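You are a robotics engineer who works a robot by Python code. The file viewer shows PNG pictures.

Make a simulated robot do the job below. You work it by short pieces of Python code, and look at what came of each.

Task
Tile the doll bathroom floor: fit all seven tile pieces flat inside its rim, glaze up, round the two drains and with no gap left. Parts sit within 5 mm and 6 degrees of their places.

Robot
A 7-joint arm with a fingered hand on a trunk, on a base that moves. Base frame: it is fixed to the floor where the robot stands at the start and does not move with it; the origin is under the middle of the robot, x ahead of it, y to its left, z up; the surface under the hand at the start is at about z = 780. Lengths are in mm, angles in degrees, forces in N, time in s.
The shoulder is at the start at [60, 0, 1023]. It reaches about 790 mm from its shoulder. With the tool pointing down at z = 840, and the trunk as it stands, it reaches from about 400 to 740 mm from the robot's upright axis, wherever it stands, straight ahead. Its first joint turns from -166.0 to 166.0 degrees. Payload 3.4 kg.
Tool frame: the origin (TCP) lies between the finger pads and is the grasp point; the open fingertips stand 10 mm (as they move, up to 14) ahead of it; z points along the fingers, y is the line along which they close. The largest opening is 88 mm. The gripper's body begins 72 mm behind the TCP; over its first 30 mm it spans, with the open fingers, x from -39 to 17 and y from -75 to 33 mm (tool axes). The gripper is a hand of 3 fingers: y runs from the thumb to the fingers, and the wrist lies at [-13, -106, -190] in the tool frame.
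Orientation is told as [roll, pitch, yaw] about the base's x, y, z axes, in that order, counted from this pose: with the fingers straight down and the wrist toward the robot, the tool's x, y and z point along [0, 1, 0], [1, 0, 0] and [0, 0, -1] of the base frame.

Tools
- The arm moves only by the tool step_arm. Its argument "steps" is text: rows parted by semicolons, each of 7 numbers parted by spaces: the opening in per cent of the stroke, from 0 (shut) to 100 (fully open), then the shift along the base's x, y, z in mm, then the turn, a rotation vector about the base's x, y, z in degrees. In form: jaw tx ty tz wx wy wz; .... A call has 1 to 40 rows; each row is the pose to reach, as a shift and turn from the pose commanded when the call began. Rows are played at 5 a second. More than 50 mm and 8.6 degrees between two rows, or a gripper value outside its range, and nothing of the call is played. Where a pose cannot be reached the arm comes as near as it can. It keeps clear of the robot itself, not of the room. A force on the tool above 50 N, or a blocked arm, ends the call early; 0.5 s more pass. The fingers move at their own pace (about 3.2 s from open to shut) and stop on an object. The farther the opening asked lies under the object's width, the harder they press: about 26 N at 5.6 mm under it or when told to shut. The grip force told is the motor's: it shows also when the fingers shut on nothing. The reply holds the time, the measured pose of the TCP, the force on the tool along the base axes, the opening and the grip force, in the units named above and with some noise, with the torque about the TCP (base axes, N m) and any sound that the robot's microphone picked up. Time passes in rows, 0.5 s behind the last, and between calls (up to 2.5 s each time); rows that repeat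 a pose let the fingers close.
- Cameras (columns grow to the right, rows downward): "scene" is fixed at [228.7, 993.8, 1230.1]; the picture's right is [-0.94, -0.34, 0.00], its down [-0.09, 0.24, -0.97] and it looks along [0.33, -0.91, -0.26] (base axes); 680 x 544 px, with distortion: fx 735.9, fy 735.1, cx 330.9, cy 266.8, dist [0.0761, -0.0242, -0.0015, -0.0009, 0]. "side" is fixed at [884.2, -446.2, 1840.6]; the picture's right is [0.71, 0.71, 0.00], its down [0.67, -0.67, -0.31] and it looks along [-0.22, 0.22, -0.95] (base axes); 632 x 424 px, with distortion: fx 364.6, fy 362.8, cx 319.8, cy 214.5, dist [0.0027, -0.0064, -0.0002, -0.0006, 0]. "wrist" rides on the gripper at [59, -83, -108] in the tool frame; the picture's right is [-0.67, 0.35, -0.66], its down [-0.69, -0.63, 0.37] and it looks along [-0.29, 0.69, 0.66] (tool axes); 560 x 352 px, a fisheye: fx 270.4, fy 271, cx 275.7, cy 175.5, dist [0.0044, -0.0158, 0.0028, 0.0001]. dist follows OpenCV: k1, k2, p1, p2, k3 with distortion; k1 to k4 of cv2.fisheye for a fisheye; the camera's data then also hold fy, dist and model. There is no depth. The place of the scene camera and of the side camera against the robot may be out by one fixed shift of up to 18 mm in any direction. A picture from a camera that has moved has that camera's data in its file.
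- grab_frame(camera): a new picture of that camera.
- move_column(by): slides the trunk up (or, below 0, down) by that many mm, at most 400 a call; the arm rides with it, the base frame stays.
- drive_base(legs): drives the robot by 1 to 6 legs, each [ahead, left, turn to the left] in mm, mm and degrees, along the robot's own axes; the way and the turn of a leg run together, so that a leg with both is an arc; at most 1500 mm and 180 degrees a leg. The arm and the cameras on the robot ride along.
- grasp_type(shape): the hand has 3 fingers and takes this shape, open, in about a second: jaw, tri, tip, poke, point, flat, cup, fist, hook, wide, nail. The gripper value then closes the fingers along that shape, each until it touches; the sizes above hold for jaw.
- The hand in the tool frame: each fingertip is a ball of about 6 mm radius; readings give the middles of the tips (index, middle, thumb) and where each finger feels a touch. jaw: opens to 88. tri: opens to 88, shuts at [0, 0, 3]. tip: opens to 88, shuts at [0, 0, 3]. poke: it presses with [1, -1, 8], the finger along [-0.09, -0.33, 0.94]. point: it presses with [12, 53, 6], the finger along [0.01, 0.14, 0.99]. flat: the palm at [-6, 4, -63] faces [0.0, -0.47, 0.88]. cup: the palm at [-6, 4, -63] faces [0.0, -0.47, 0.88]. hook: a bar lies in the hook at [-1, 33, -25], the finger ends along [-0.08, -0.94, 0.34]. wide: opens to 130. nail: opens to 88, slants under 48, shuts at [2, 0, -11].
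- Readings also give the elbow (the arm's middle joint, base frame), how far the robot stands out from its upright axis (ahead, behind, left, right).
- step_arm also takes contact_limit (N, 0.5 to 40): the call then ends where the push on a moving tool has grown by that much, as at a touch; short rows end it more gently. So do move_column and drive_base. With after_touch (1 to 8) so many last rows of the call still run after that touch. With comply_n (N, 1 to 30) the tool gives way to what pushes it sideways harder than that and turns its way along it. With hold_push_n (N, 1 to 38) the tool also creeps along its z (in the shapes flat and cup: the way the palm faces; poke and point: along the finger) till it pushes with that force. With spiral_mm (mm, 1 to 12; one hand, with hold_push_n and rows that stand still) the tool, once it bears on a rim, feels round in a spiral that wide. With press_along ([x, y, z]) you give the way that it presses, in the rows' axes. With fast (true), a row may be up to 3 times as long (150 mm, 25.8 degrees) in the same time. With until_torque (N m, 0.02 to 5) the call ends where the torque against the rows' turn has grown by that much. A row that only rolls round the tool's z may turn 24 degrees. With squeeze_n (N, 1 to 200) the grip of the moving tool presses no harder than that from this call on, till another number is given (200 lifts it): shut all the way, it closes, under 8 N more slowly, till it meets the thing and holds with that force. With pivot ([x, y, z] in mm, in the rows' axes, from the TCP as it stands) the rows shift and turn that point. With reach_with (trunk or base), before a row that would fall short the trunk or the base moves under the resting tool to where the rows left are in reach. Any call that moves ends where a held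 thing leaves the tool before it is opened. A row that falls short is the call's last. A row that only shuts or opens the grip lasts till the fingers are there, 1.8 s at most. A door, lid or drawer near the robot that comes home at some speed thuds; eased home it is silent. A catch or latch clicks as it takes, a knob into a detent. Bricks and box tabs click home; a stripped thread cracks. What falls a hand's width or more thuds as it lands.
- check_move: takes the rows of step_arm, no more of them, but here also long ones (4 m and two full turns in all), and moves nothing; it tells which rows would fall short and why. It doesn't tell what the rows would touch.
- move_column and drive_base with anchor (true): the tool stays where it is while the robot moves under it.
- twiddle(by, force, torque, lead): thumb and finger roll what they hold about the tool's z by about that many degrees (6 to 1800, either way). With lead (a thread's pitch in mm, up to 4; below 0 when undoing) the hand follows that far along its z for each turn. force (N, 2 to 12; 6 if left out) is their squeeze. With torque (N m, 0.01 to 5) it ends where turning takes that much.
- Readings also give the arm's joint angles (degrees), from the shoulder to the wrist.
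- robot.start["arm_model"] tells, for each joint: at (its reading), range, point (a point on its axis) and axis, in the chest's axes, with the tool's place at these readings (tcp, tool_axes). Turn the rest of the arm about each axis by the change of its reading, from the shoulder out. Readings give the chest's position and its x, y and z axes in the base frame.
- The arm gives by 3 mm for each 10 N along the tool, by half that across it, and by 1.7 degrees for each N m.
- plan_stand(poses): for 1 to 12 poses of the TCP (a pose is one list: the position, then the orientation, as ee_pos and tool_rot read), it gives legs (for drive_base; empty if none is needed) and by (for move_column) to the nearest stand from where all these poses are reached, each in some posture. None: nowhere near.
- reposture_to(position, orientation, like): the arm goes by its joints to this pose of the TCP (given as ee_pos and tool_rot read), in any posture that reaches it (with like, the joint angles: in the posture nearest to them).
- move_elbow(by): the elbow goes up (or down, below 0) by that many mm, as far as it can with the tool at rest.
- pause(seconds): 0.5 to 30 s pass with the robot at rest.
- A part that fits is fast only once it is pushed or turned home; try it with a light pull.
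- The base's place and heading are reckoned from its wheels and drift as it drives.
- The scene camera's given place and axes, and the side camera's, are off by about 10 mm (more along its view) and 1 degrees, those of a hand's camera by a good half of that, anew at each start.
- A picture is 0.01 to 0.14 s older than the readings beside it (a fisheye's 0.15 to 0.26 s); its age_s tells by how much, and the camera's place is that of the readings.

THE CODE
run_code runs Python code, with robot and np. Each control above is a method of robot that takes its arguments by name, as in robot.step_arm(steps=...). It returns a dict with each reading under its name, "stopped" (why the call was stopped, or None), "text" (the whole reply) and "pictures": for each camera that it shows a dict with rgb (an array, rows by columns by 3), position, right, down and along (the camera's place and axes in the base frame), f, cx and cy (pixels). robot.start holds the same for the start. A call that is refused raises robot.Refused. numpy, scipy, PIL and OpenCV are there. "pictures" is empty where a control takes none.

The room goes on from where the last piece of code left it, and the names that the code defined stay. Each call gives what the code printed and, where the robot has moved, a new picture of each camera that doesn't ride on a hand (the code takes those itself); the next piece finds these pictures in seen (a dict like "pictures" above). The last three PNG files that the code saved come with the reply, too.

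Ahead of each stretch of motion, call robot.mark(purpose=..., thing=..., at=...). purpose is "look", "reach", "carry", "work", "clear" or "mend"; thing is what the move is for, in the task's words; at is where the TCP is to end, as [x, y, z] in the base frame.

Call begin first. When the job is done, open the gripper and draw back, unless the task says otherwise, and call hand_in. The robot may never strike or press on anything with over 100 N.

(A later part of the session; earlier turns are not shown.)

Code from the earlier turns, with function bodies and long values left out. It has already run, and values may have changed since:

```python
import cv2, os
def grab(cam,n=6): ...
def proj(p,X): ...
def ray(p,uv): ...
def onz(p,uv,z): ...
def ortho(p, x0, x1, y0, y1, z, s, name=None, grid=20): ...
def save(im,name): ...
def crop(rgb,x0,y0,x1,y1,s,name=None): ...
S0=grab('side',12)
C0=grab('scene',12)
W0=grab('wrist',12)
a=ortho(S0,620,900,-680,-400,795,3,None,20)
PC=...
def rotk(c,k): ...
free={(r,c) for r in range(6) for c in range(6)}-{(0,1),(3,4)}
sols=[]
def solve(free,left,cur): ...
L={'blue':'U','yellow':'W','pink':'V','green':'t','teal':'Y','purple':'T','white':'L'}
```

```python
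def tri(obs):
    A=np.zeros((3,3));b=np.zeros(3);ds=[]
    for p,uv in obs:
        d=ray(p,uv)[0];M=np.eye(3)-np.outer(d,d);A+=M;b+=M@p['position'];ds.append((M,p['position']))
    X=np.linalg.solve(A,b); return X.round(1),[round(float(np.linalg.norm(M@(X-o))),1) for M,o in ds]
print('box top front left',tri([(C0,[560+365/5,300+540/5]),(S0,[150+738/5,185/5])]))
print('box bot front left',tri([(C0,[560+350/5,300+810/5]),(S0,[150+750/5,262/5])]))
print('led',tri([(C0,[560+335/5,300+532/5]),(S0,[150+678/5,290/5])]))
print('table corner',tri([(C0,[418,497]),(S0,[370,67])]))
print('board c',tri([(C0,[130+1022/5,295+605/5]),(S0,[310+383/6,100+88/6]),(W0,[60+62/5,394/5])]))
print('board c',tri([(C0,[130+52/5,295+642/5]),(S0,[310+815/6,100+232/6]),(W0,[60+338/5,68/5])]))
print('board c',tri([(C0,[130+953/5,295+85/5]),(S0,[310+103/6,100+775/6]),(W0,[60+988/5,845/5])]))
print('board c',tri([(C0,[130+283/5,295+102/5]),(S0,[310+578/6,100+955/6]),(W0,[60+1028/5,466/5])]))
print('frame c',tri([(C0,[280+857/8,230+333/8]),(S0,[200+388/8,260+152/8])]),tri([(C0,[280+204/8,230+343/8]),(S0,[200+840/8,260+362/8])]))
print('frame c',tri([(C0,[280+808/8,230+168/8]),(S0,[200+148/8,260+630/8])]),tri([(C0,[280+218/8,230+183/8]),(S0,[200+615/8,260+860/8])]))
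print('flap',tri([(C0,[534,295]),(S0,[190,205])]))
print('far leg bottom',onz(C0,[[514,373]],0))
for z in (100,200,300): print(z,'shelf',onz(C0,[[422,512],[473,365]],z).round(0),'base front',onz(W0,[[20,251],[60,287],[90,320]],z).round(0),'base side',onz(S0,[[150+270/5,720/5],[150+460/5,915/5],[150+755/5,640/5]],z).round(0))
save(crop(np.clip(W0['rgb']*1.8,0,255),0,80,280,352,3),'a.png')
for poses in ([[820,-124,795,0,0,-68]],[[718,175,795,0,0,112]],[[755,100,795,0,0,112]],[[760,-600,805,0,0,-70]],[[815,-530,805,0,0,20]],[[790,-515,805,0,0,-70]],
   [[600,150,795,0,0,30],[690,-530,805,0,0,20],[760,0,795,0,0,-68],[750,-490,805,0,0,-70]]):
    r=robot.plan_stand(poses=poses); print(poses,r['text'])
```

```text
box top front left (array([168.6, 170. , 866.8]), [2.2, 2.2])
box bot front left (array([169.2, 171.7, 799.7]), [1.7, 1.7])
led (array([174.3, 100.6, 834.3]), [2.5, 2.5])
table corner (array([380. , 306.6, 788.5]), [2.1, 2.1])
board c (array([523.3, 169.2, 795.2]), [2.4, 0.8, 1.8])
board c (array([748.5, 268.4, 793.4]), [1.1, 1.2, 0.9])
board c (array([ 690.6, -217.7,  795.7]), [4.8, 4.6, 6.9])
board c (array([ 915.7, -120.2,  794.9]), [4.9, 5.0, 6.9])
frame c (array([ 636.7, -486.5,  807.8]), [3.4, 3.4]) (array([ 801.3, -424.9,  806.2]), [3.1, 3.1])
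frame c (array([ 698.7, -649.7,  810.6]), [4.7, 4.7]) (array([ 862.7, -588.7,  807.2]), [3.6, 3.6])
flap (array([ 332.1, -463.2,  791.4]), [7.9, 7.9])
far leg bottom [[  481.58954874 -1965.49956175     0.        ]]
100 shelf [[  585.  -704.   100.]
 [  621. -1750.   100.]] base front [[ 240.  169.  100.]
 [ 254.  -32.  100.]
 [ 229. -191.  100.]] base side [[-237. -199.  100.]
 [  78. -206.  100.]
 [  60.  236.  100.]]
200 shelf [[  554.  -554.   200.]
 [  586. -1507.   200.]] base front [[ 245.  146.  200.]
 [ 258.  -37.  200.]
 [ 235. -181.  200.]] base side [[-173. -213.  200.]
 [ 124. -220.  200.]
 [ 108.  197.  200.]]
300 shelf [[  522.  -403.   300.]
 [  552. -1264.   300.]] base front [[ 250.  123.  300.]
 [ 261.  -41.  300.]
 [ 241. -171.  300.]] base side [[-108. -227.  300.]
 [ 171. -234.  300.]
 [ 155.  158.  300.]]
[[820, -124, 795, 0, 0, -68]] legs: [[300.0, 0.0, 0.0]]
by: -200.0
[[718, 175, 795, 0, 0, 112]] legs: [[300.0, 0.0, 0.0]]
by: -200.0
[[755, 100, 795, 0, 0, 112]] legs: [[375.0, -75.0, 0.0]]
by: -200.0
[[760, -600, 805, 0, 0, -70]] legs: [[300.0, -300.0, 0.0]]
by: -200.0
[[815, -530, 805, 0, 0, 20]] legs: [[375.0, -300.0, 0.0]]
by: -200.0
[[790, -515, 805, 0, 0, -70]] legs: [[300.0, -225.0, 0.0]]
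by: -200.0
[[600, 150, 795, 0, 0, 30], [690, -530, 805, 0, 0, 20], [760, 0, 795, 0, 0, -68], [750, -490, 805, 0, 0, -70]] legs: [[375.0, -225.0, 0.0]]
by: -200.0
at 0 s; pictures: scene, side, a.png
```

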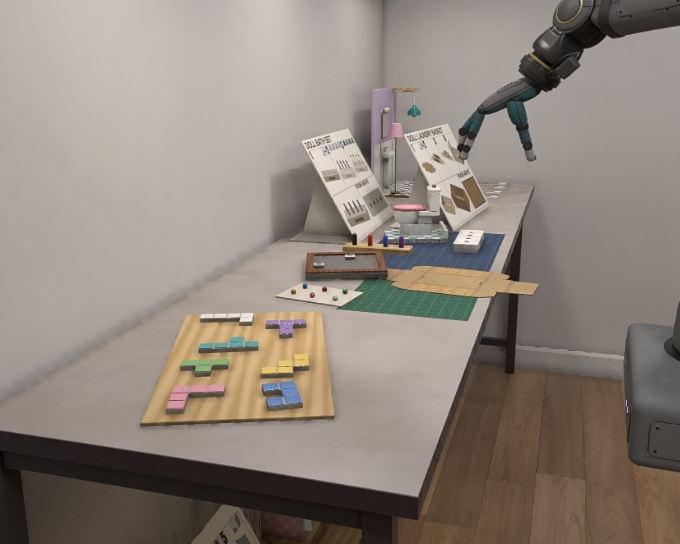

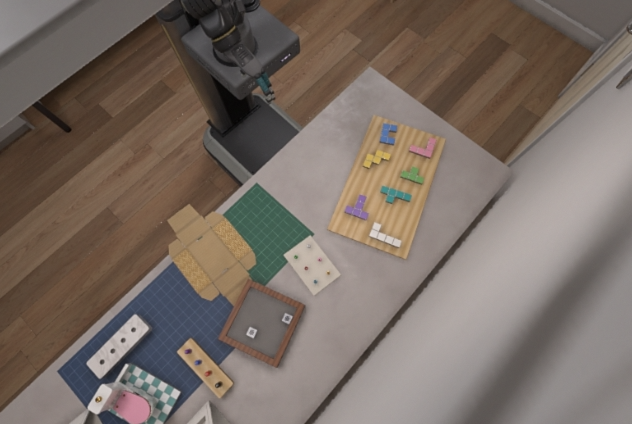

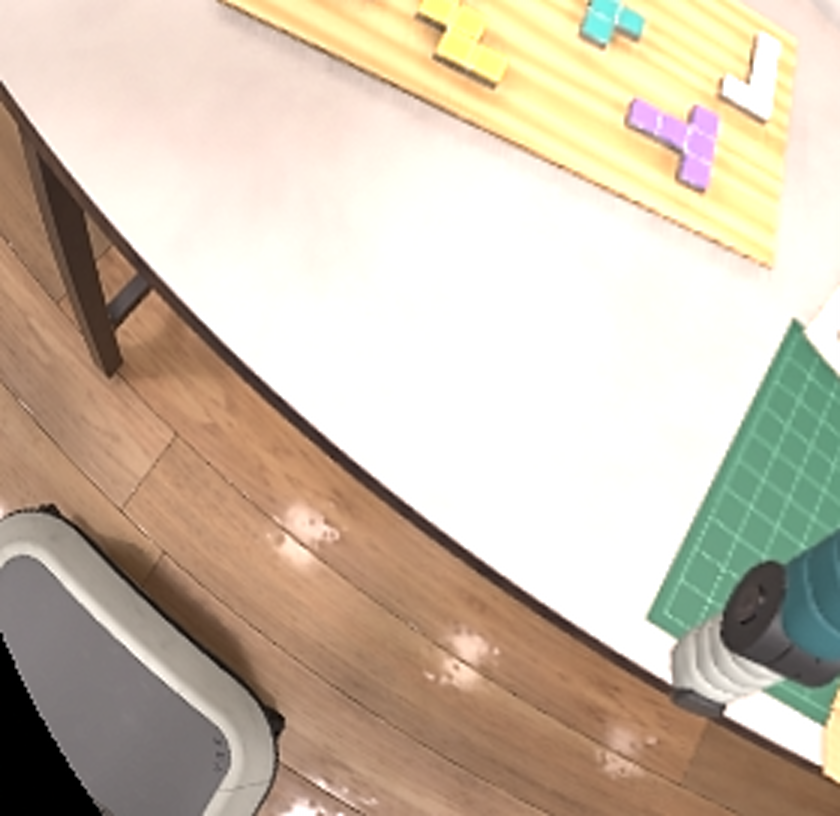

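```python
from scipy.spatial.transform import Rotation as Rot
from scipy.optimize import least_squares
print('stuff under table',onz(C0,[[305,540],[311,530],[360,535],[262,537]],0).round(0))
print('floor seen by wrist to',onz(W0,[[60,185],[120,245],[180,287],[222,310]],0).round(0))
print('column front',onz(S0,[[150+365/5,678/5],[150+545/5,528/5]],260).round(0))
AM=robot.start['arm_model']
q0=np.array(AM['at']);rng=np.array(AM['range']);pts=np.array(AM['point']);axs=np.array(AM['axis']);axs/=np.linalg.norm(axs,axis=1,keepdims=True)
R0=np.array([[0,1,0],[1,0,0],[0,0,-1.]]).T
def Rtool(rpy): return Rot.from_euler('xyz',rpy,degrees=True).as_matrix()@R0
def fk(q):
    R=np.eye(3);t=np.zeros(3);el=None
    for i in range(7):
        Ri=Rot.from_rotvec(axs[i]*np.radians(q[i]-q0[i])).as_matrix(); ti=pts[i]-Ri@pts[i]
        t=R@ti+t;R=R@Ri
        if i==3: el=R@pts[3]+t
    return R@np.array(AM['tcp'])+t,R@np.array(AM['tool_axes']).T,el
def ik(pos,yaw,chest,qi=None):
    Rt=Rtool([0,0,yaw]);pt=np.array(pos)-chest
    if qi is None:
        qi=np.array([-np.degrees(np.arctan2(pt[1],pt[0]-60)),50,0,90,0,10,0.])
    def f(q):
        p,R,e=fk(q); return np.r_[p-pt,200*Rot.from_matrix(R@Rt.T).as_rotvec(),0.003*q[2]]
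    best=None
    for j5 in (-80,0,80):
        q1=qi.copy();q1[4]=j5;q1[6]=-j5
        r=least_squares(f,np.clip(q1,rng[:,0]+1,rng[:,1]-1),bounds=(rng[:,0],rng[:,1]),max_nfev=60)
        if best is None or r.cost<best.cost-1e-3: best=r
    return best.x.round(0),round(float(np.linalg.norm(best.fun[:6])),1)
cands={'pink112':([718,175,800],112),'green112':([755,100,800],112),'green22':([755,100,800],22),'blue30':([595,150,800],30),'blue-60':([595,150,800],-60),'white-68':([820,-124,800],-68),'purple-68':([715,-110,800],-68),'yel22':([640,55,800],22),'teal-68':([750,0,800],-68),'teal22':([750,0,800],22),
'F20a':([820,-540,805],20),'F20b':([690,-530,805],20),'F-70a':([770,-600,805],-70),'F-70b':([800,-500,805],-70),'F110':([790,-560,805],110)}
for chest in ([250,-230,1105],[300,-230,1105],[340,-230,1105]):
    print(chest)
    for n,(p,y) in cands.items(): print('  ',n,*ik(p,y,np.array(chest)))
```

```text
stuff under table [[ 884. -620.    0.]
 [ 885. -667.    0.]
 [ 751. -691.    0.]
 [ 999. -594.    0.]]
floor seen by wrist to [[ 570.  251.    0.]
 [ 571. -123.    0.]
 [ 594. -452.    0.]
 [ 620. -696.    0.]]
column front [[-104. -126.  260.]
 [-107.  114.  260.]]
[250, -230, 1105]
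   pink112 [ -36.   84.   -5.   33. -133.  -62.   81.] 0.0
   green112 [ -28.   81.   -5.   39. -133.  -66.   72.] 0.0
   green22 [-39.  57.  -0.  87. -87.  10. 100.] 0.0
   blue30 [-59.  47.  -1. 109.  61. -18. -36.] 0.0
   blue-60 [-67.  70.  -4.  61. -27.  74. 138.] 0.0
   white-68 [-24.  66.  -0.  68. -45.  57. 121.] 0.0
   purple-68 [-42.  53. -13.  98. -38.  45. 132.] 0.0
   yel22 [-55.  43. -11. 119.  30. -17.  -4.] 0.0
   teal-68 [-43.  67.  -6.  65. -33.  65. 128.] 0.0
   teal22 [-27.  49.  -0. 104.  18. -11. -14.] 0.0
   F20a [  38.   79.   -8.   42. -127.  -51.   90.] 0.0
   F20b [  43.   57.  -11.   87. -110.  -46.   57.] 0.0
   F-70a [ 34.  64.   0.  71. -57.  25.  85.] 0.0
   F-70b [ 22.  60.   0.  78. -63.  30. 101.] 0.0
   F110 [  43.   92.   28.   14.   -9.   91. -147.] 76.0
[300, -230, 1105]
   pink112 [ -41.   69.   -6.   61. -124.  -53.   70.] 0.0
   green112 [ -30.   67.   -3.   66. -129.  -55.   64.] 0.0
   green22 [-43.  51.  -0.  99.  68. -13. -51.] 0.0
   blue30 [-71.  45.  -7. 115.  61. -19. -27.] 0.0
   blue-60 [-77.  66. -11.  69. -18.  71. 140.] 0.0
   white-68 [-29.  58.  -3.  85. -46.  51. 129.] 0.0
   purple-68 [-52.  49. -19. 109. -34.  40. 136.] 0.0
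   yel22 [-52.  40.  -0. 127.  43. -26. -15.] 0.0
   teal-68 [-47.  60.  -5.  80. -35.  61. 135.] 0.0
   teal22 [ -19.   45.   12.  116. -148.   20.  149.] 0.0
   F20a [  41.   68.   -5.   63. -123.  -46.   77.] 0.0
   F20b [  54.   52.   -3.   96. -115.  -43.   50.] 0.0
   F-70a [ 37.  57.  -0.  86. -75.  20. 101.] 0.0
   F-70b [ 24.  53.  -0.  94. -78.  26. 116.] 0.0
   F110 [  47.   93.   39.   14.  -22.   97. -148.] 50.5
[340, -230, 1105]
   pink112 [ -42.   63.   -3.   75. -122.  -46.   66.] 0.0
   green112 [ -36.   61.   -8.   79. -119.  -52.   56.] 0.0
   green22 [-47.  48.  -0. 106.  60. -17. -39.] 0.0
   blue30 [ -86.   44.  -15.  118. -116.   18.  161.] 0.0
   blue-60 [-78.  63.  -5.  74. -22.  72. 147.] 0.0
   white-68 [-35.  53.  -7.  96. -45.  47. 134.] 0.0
   purple-68 [-58.  46. -20. 117. -35.  38. 141.] 0.0
   yel22 [ -58.   38.   -0.  132. -134.   29.  168.] 0.0
   teal-68 [-59.  57. -15.  90. -24.  55. 134.] 0.0
   teal22 [ -33.   41.    2.  124. -158.   22.  169.] 0.0
   F20a [  46.   62.   -2.   75. -122.  -43.   69.] 0.0
   F20b [  59.   49.   -2.  102. -115.  -43.   45.] 0.0
   F-70a [ 35.  52.  -6.  95. -89.  14. 117.] 0.0
   F-70b [ 25.  48.  -2. 104. -91.  24. 129.] 0.0
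   F110 [  49.   94.   37.   14.  -21.  101. -151.] 30.8
at 0 s; pictures: none, as the robot has not moved
```

```python
robot.mark(purpose='reach',thing='tile pieces',at=[658,-375,1182])
r=robot.move_column(by=90); print(r['text'])
if r['stopped'] is None:
    r=robot.drive_base(legs=[[280,-235,0]]); print(r['text'])
last=r
W1=grab('wrist',10)
save(crop(W1['rgb'],0,0,560,352,2),'a.png')
```

```text
clock: 1.6
ee_pos: [376.9, -140.2, 1181.5]
tool_rot: [0.0, -0.2, 0.0]
contact_force: [0.7, 0.0, 0.2]
torque: [-0.03, 0.0, -0.02]
grip_width: 87.4
grip_force: 0.0
shape: jaw
fingertips: [[4.6, 48.4, 1.9], [-9.6, 50.6, 2.9], [0.3, -49.8, 0.9]]
joint angles: [24.4, -18.9, -9.0, 114.7, 20.7, 54.0, -41.4]
elbow: [9.3, 15.9, 1370.2]
trunk travel left (down, up): [-586.0, 4.0]
robot x, y, heading: [1.9, 1.4, 0.0]
stands out: [441.0, 245.0, 240.0, 236.0]
chest position: [-1.1, -0.8, 1111.5]
chest axes: [[1.0, 0.0, 0.0007], [0.0, 1.0, -0.0004], [-0.0007, 0.0004, 1.0]]
clock: 4.2
ee_pos: [660.4, -379.1, 1182.0]
tool_rot: [0.1, 0.0, -0.4]
contact_force: [0.2, -0.8, 0.0]
torque: [0.02, 0.05, -0.03]
grip_width: 87.4
grip_force: 0.2
shape: jaw
fingertips: [[4.6, 48.4, 1.9], [-9.6, 50.6, 2.9], [0.3, -49.8, 0.9]]
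joint angles: [24.4, -19.0, -8.9, 114.6, 20.6, 54.1, -41.3]
elbow: [292.7, -220.8, 1369.2]
trunk travel left (down, up): [-585.0, 5.0]
robot x, y, heading: [285.2, -237.3, -0.4]
stands out: [442.0, 250.0, 247.0, 249.0]
chest position: [283.4, -236.2, 1111.8]
chest axes: [[1.0, -0.0066, 0.0005], [0.0066, 1.0, -0.0003], [-0.0005, 0.0003, 1.0]]
at 4 s; pictures: scene, side, a.png
```

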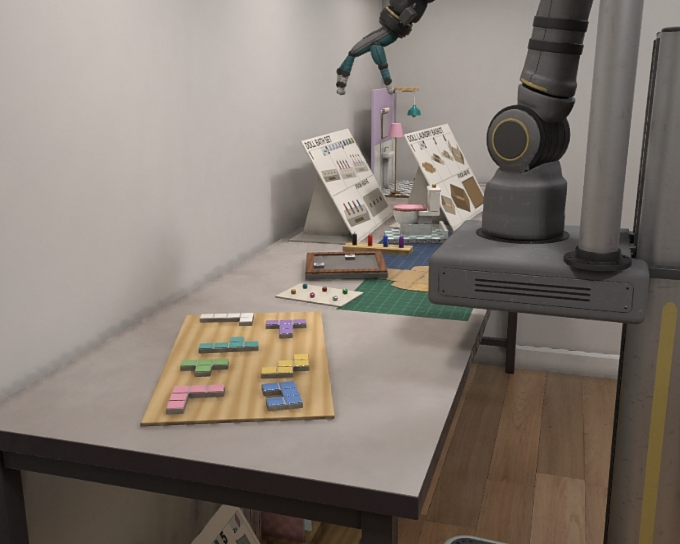

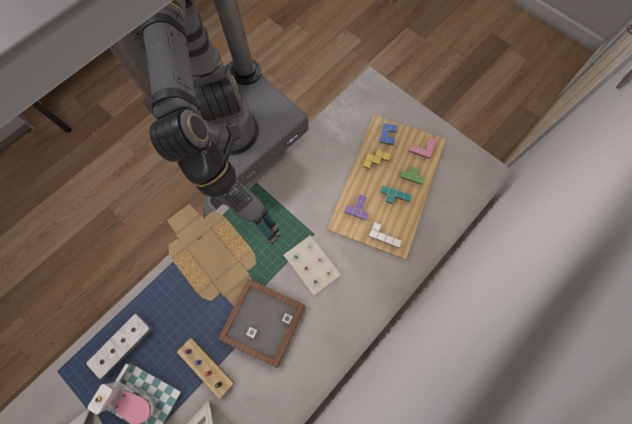

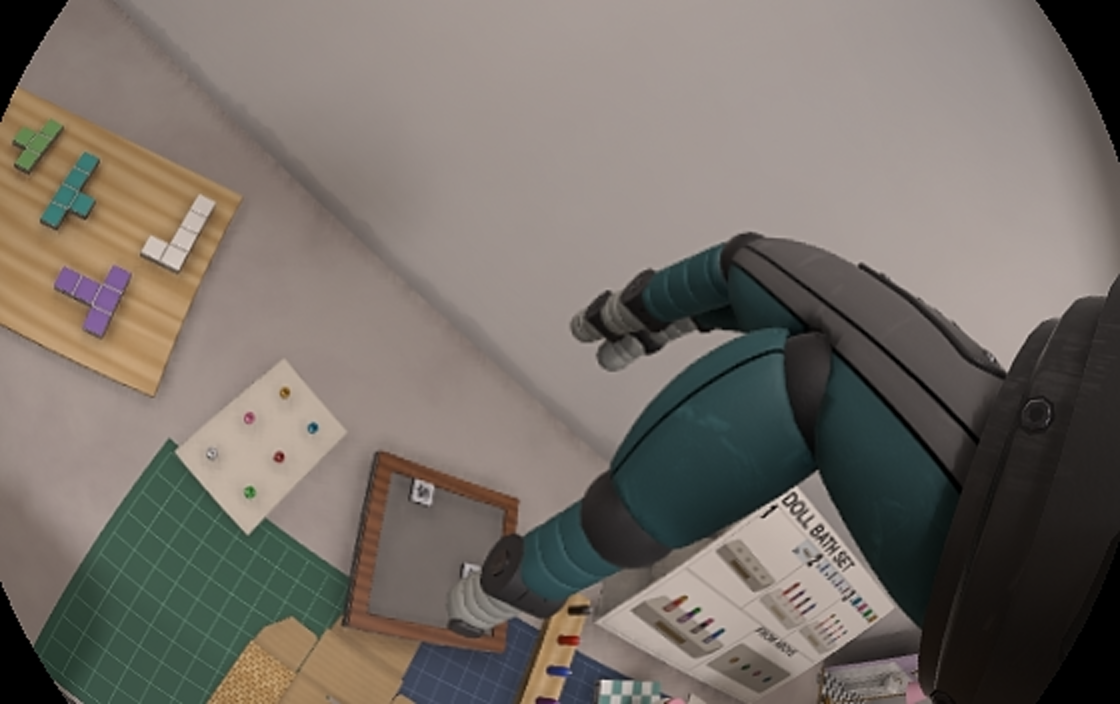

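```python
a=robot.grab_frame(camera='wrist')['pictures']['wrist'];b=robot.grab_frame(camera='wrist')['pictures']['wrist']
print('frame diff',np.abs(a['rgb'].astype(int)-b['rgb']).mean(),a['position'],b['position'],a['along'],b['along'])
from scipy.optimize import minimize
from scipy.ndimage import map_coordinates, gaussian_filter
PITCH=24.0
def rz(a):
    c,s=np.cos(np.radians(a)),np.sin(np.radians(a)); return np.array([[c,-s],[s,c]])
def loc(rc,pitch=None): # grid (row,col) -> local xy (x up, y left)
    return -np.asarray(rc,float)*(pitch or PITCH)
def world(pose,rc): return np.array(pose[:2])+loc(rc)@rz(pose[2]).T
guess={'blue':(602,180,30),'yellow':(654,87,22),'pink':(723,234,22),'green':(783,100,22),'teal':(793,29,24),'purple':(722,-64,22),'white':(856,-83,22)}
def coarse(p,n,z,g):
    u=np.linspace(-.4,.4,5); sub=np.array([(a,b) for a in u for b in u])
    inn=np.concatenate([np.array(c)+sub for c in PC[n]])
    def samp(im,pose,rc):
        xy=world(pose,rc);uv=proj(p,np.c_[xy,np.full(len(xy),z)])
        return map_coordinates(im,[uv[:,1],uv[:,0]],order=1)
    col=np.median([samp(p['rgb'][...,k],g,PC[n]) for k in range(3)],1)
    m=gaussian_filter(np.exp(-((p['rgb']-col)**2).sum(-1)/(2*30**2)),0.8)
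    r=minimize(lambda v:-samp(m,v,inn).mean(),g,method='Nelder-Mead',options={'initial_simplex':np.array(g)+np.r_[np.zeros((1,3)),3*np.eye(3)]})
    return r.x,-r.fun
POSE={}
for n in PC:
    s,f=coarse(S0,n,800,guess[n]);POSE[n]=s
    w,f2=coarse(W0,n,803,s+[2,4,0])
    out=[n,s.round(1),round(f,2),w.round(1),round(f2,2)]
    if n in('green','teal','purple','white'):
        w,f2=coarse(W1,n,803,s+[2,4,0]); out+=[w.round(1),round(f2,2)]
    print(*out)
ortho(W1,600,920,-680,160,803,1.5,'a.png',50)
# fingertips in the picture
def toolT(r): return np.array(r['ee_pos']),Rtool(r['tool_rot'])
t,R=toolT(last)
print('cam in tool',R.T@(W1['position']-t),R.T@W1['right'],R.T@W1['down'],R.T@W1['along'])
im=crop(W1['rgb'],200,120,360,330,5)
for f in last['fingertips']:
    X=t+R@np.array(f);uv=proj(W1,X);rad=6/np.linalg.norm(X-W1['position'])*270
    cv2.circle(im,(int((uv[0]+.5-200)*5),int((uv[1]+.5-120)*5)),int(rad*5),(255,0,0),1)
save(im,'b.png')
```

```text
frame diff 0.8137327516233767 [ 578.2 -319.3 1290.1] [ 578.2 -319.3 1290.1] [ 0.6925 -0.2909 -0.6602] [ 0.6925 -0.2909 -0.6602]
blue [602.7 174.8  32.4] 0.71 [606.5 178.1  33.1] 0.66
yellow [654.   83.2  23.4] 0.77 [661.9  88.1  23.5] 0.76
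pink [722.1 227.1  22. ] 0.84 [726.3 230.8  24.7] 0.78
green [783.  102.8  24.3] 0.58 [813.9  84.4  11.8] 0.79 [778.2 111.9  24. ] 0.82
teal [792.9  23.   25.7] 0.69 [796.2  31.7  26. ] 0.7 [799.1  19.3  25.5] 0.73
purple [719.3 -68.7  24.2] 0.76 [725.7 -59.8  24.1] 0.76 [727.4 -71.2  23.9] 0.77
white [855.7 -86.2  22.7] 0.65 [861.3 -76.1  22.7] 0.67 [863.7 -86.5  23.1] 0.69
cam in tool [  59.41326291  -82.61547621 -107.99646883] [-0.66874309  0.34768514 -0.65716818] [-0.68575182 -0.62993239  0.36460369] [-0.28721022  0.69451397  0.65969973]
at 4 s; pictures: a.png, b.png
```

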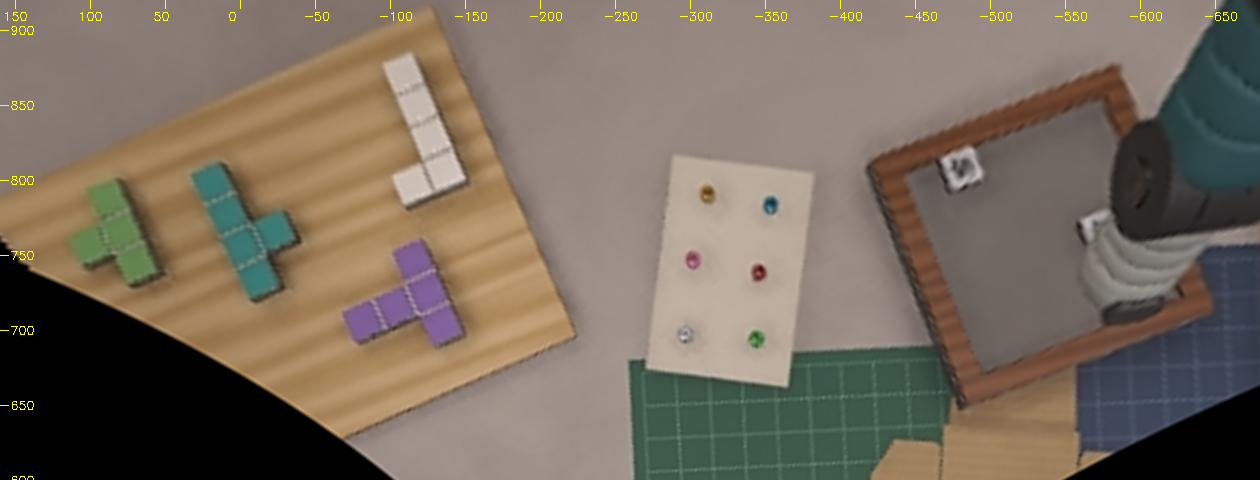

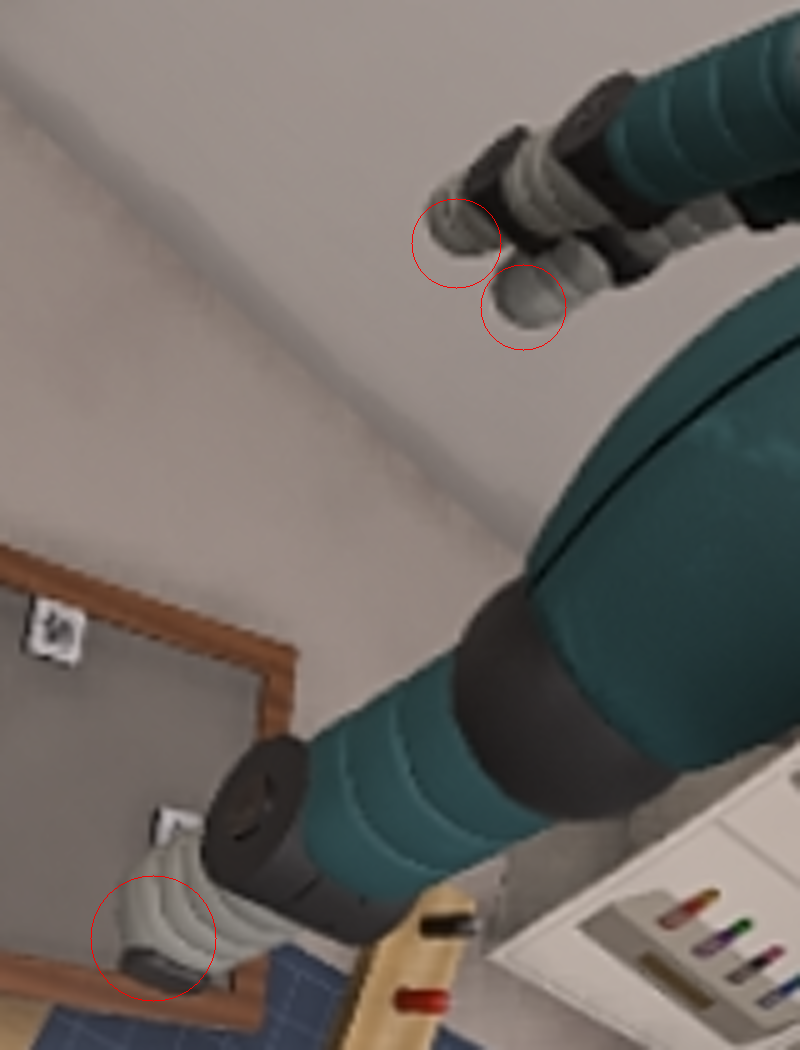

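```python
from scipy.interpolate import splprep, splev
CMD={'p':np.array(last['ee_pos'],float),'R':Rot.from_euler('xyz',[0,0,-0.4],degrees=True),'jaw':100.}
def rows_to_text(poses):
    out=[]
    for jaw,p,R in poses:
        w=np.degrees((R*CMD['R'].inv()).as_rotvec()); d=np.array(p)-CMD['p']
        out.append('%.2f %.2f %.2f %.2f %.3f %.3f %.3f'%(jaw,*d,*w))
    return '; '.join(out)
def bez(P,t):
    P=[np.array(p,float)[None]*np.ones((len(t),1)) for p in P]
    while len(P)>1: P=[a*(1-t[:,None])+b*t[:,None] for a,b in zip(P[:-1],P[1:])]
    return P[0]
def path(p,rpy=None,jaw=None,via=(),step=40,astep=7.5,turn=(0,1),ease=True):
    e0=CMD['R'].as_euler('xyz',degrees=True); e1=e0 if rpy is None else np.array(rpy,float)
    j0=CMD['jaw'];j1=j0 if jaw is None else jaw
    t=np.linspace(0,1,600);X=bez([CMD['p'],*via,p],t)
    s=np.r_[0,np.cumsum(np.linalg.norm(np.diff(X,axis=0),axis=1))]
    sn=s/s[-1] if s[-1]>1e-6 else t
    a=np.clip((sn-turn[0])/(turn[1]-turn[0]),0,1)
    cost=np.maximum(np.diff(s)/step,np.diff(a)*np.linalg.norm(e1-e0)/astep)+1e-9
    if ease:
        dd=np.minimum(s,s[-1]-s)[1:]; cost=np.maximum(cost,np.diff(s)/np.minimum(step,8+0.7*dd))
    c=np.r_[0,np.cumsum(cost)];n=max(1,int(np.ceil(c[-1])))
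    ci=np.linspace(0,c[-1],n+1)[1:]
    out=[]
    for v in ci:
        ai=np.interp(v,c,a)
        out.append((j0+(j1-j0)*ai,np.array([np.interp(v,c,X[:,k]) for k in range(3)]),Rot.from_euler('xyz',e0+(e1-e0)*ai,degrees=True)))
    return out
def brief(r):
    print('t',r['clock'],'pos',r['ee_pos'],'rot',r['tool_rot'],'F',r['contact_force'],'w',r['grip_width'],'gf',r['grip_force'],'\n  tips',r['fingertips'],'q',r['joint angles'],'trunk',r['trunk travel left (down, up)'],'stop',r['stopped'])
    known=('clock','ee_pos','tool_rot','contact_force','torque','grip_width','grip_force','shape','fingertips','joint angles','elbow','trunk travel','robot x','stands out','chest')
    for l in r['text'].split('\n'):
        if not l.startswith(known): print('  >',l)
def play(poses,**kw):
    global last
    r=robot.step_arm(steps=rows_to_text(poses),**kw); last=r
    CMD['jaw'],CMD['p'],CMD['R']=poses[-1][0],np.array(poses[-1][1],float),poses[-1][2]
    if r['stopped']:
        CMD['p']=np.array(r['ee_pos'],float);CMD['R']=Rot.from_euler('xyz',r['tool_rot'],degrees=True)
    brief(r); return r
VIEWS=[]
def look(tag,n=6):
    p=grab('wrist',n);p['tag']=tag;p['r']={k:v for k,v in last.items() if k!='pictures'};p['cmd']=dict(CMD);VIEWS.append(p);return p
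g=world([725,226,23],(0.08,1));print(g)
pl=path([g[0],g[1],860],[0,0,113],via=[[700,-100,1060],[g[0],g[1],960]],turn=(0,.92))
print(len(pl));print([(p.round(0).tolist(),round(R.as_euler('xyz',degrees=True)[2])) for j,p,R in pl])
print(robot.check_move(steps=rows_to_text(pl))['text'])
Y=lambda y:Rot.from_euler('z',y,degrees=True)
tst=pl+[(100,[g[0],g[1],800],Y(113)),(100,[g[0],g[1],860],Y(113)),(100,[740,0,880],Y(65)),(100,[740,-180,880],Y(20)),(100,[730,-380,880],Y(-25)),(100,[705,-590,860],Y(-70)),(100,[705,-590,810],Y(-70))]
print(robot.check_move(steps=rows_to_text(tst))['text'])
```

```text
[732.61017777 203.15767975]
20
[([662.0, -368.0, 1177.0], 2), ([665.0, -347.0, 1168.0], 6), ([670.0, -313.0, 1153.0], 13), ([674.0, -277.0, 1139.0], 20), ([679.0, -242.0, 1124.0], 27), ([684.0, -206.0, 1109.0], 34), ([688.0, -170.0, 1094.0], 41), ([693.0, -135.0, 1080.0], 48), ([697.0, -99.0, 1065.0], 55), ([702.0, -64.0, 1049.0], 62), ([706.0, -29.0, 1034.0], 69), ([710.0, 6.0, 1018.0], 76), ([714.0, 41.0, 1001.0], 83), ([718.0, 75.0, 983.0], 90), ([722.0, 109.0, 964.0], 96), ([726.0, 141.0, 943.0], 103), ([729.0, 171.0, 919.0], 110), ([732.0, 194.0, 891.0], 113), ([732.0, 202.0, 871.0], 113), ([733.0, 203.0, 860.0], 113)]
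every row is in reach
fingertips at the last pose, as now bent (base frame): [[709.0, 247.0, 858.0], [722.0, 253.0, 857.0], [752.0, 157.0, 859.0]]
every row is in reach
fingertips at the last pose, as now bent (base frame): [[727.0, -634.0, 808.0], [714.0, -640.0, 807.0], [688.0, -543.0, 809.0]]
at 4 s; pictures: scene, side
```

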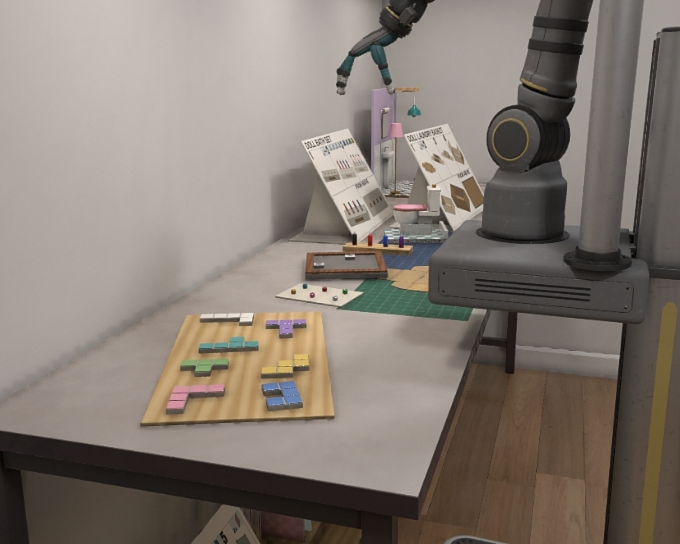

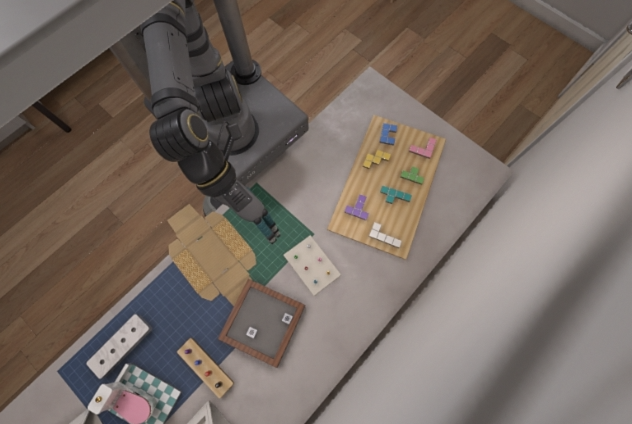

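```python
robot.mark(purpose='reach',thing='pink tile piece',at=[733,203,800])
r=play(pl[:14]); A=look('way1')
if not r['stopped']:
    r=play(pl[14:]); B=look('pink_pre')
save(crop(A['rgb'],0,0,560,352,2),'a.png');save(crop(B['rgb'],0,0,560,352,2),'b.png')
for v in VIEWS:
    t,R=toolT(v['r']);print(v['cmd']['p'],'cam in tool',R.T@(v['position']-t),R.T@v['along'])
    t=v['cmd']['p'];R=v['cmd']['R'].as_matrix()@R0;print('   by cmd',R.T@(v['position']-t),R.T@v['along'])
print(r['pictures'].keys(), r['pictures']['wrist']['position'],B['position'])
```

```text
t 8.4 pos [718.1, 77.2, 985.5] rot [-0.1, 0.0, 89.6] F [-0.3, -0.5, -0.4] w 87.4 gf 0.0 
  tips [[4.6, 48.4, 1.9], [-9.6, 50.6, 2.9], [0.3, -49.8, 0.9]] q [-17.4, 30.8, 14.1, 93.5, 37.3, 43.6, -86.3] trunk [-585.0, 5.0] stop None
  > joints allow a turn about the tool's z of: [190.0, -80.0]
t 10.2 pos [732.0, 203.7, 861.0] rot [0.0, 0.1, 113.2] F [0.4, 0.0, 0.2] w 87.4 gf 0.0 
  tips [[4.6, 48.4, 1.9], [-9.6, 50.6, 2.9], [0.3, -49.8, 0.9]] q [-33.7, 77.6, 14.8, 35.2, 24.7, 61.3, -88.5] trunk [-585.0, 5.0] stop None
  > joints allow a turn about the tool's z of: [140.0, 0.0]
[718.20189051  75.16899275 983.25774911] cam in tool [  58.72860037  -83.61335746 -108.4026658 ] [-0.28771364  0.69343355  0.66050316]
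   by cmd [  58.90261594  -81.67785852 -110.54225089] [-0.28775145  0.69389679  0.66      ]
[732.61017777 203.15767975 860.        ] cam in tool [  57.50115714  -84.33775494 -105.85296415] [-0.28571358  0.69392024  0.66088989]
   by cmd [  57.55682865  -83.61545825 -107.        ] [-0.28329363  0.69375882  0.6621    ]
Traceback (most recent call last):
  File "code11", line 9, in <module>
    print(r['pictures'].keys(), r['pictures']['wrist']['position'],B['position'])
                                ~~~~~~~~~~~~~^^^^^^^^^
KeyError: 'wrist'
at 10 s; pictures: scene, side, a.png, b.png
```

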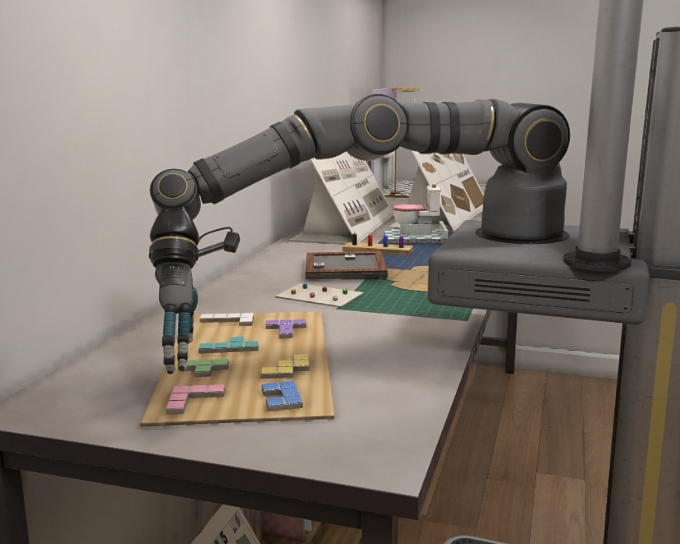

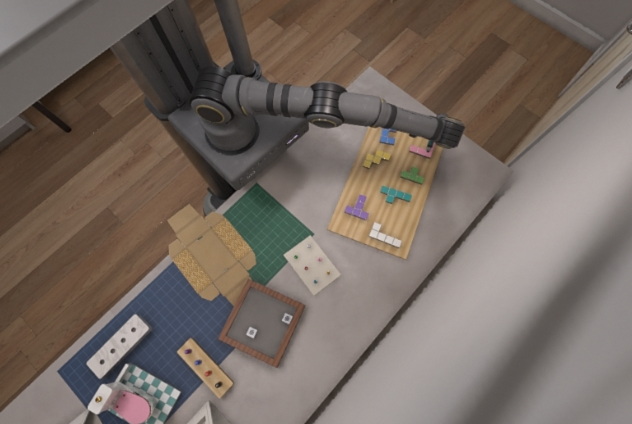

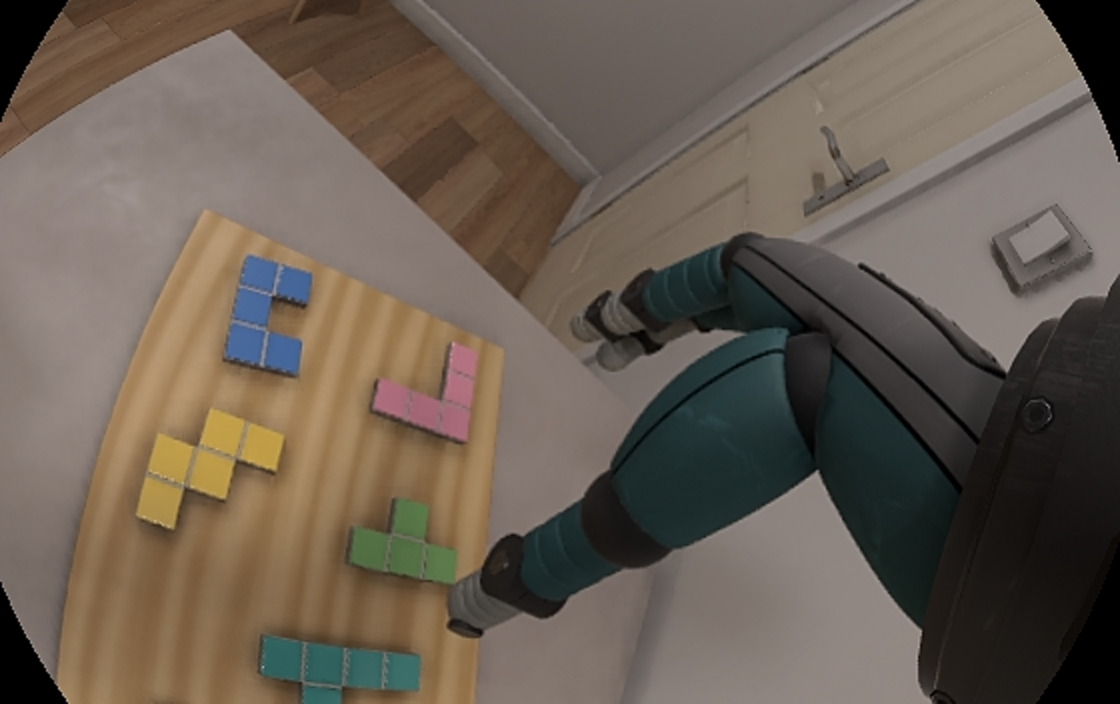

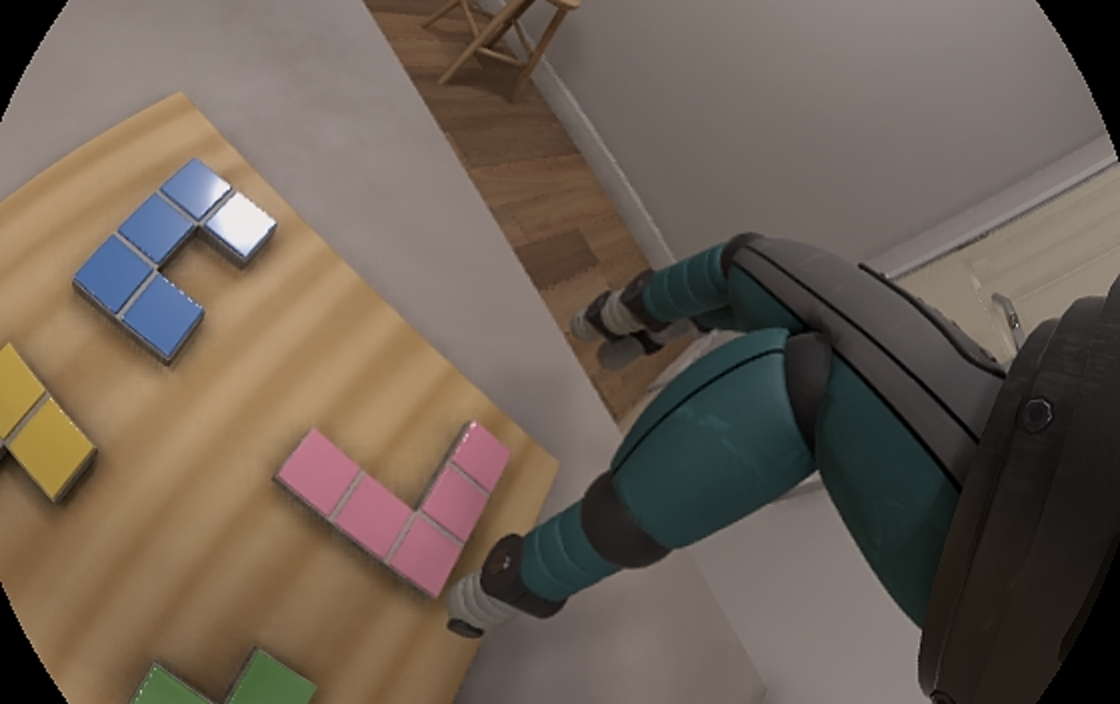

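```python
for i in range(3):
    q=robot.grab_frame(camera='wrist');print(q['pictures']['wrist']['position'],q['pictures']['wrist']['along'],q['pictures']['wrist']['age_s'],q['taken'])
print(B['position'],B['along'])
B2=look('pink_pre2',10);print(np.abs(B2['rgb']-B['rgb']).mean())
crop(B2['rgb'],130,200,270,310,8,'a.png');crop(B2['rgb'],25,70,150,190,8,'b.png');crop(A['rgb'],60,190,240,352,6,'c.png')
```

```text
[712.3 103.7 967. ] [-0.0103  0.7493 -0.6621] 0.189 
[712.3 103.7 967. ] [-0.0103  0.7493 -0.6621] 0.189 
[712.3 103.7 967. ] [-0.0103  0.7493 -0.6621] 0.189 
[712.3 103.7 967. ] [-0.0103  0.7493 -0.6621]
1.4553784
at 10 s; pictures: a.png, b.png, c.png
```

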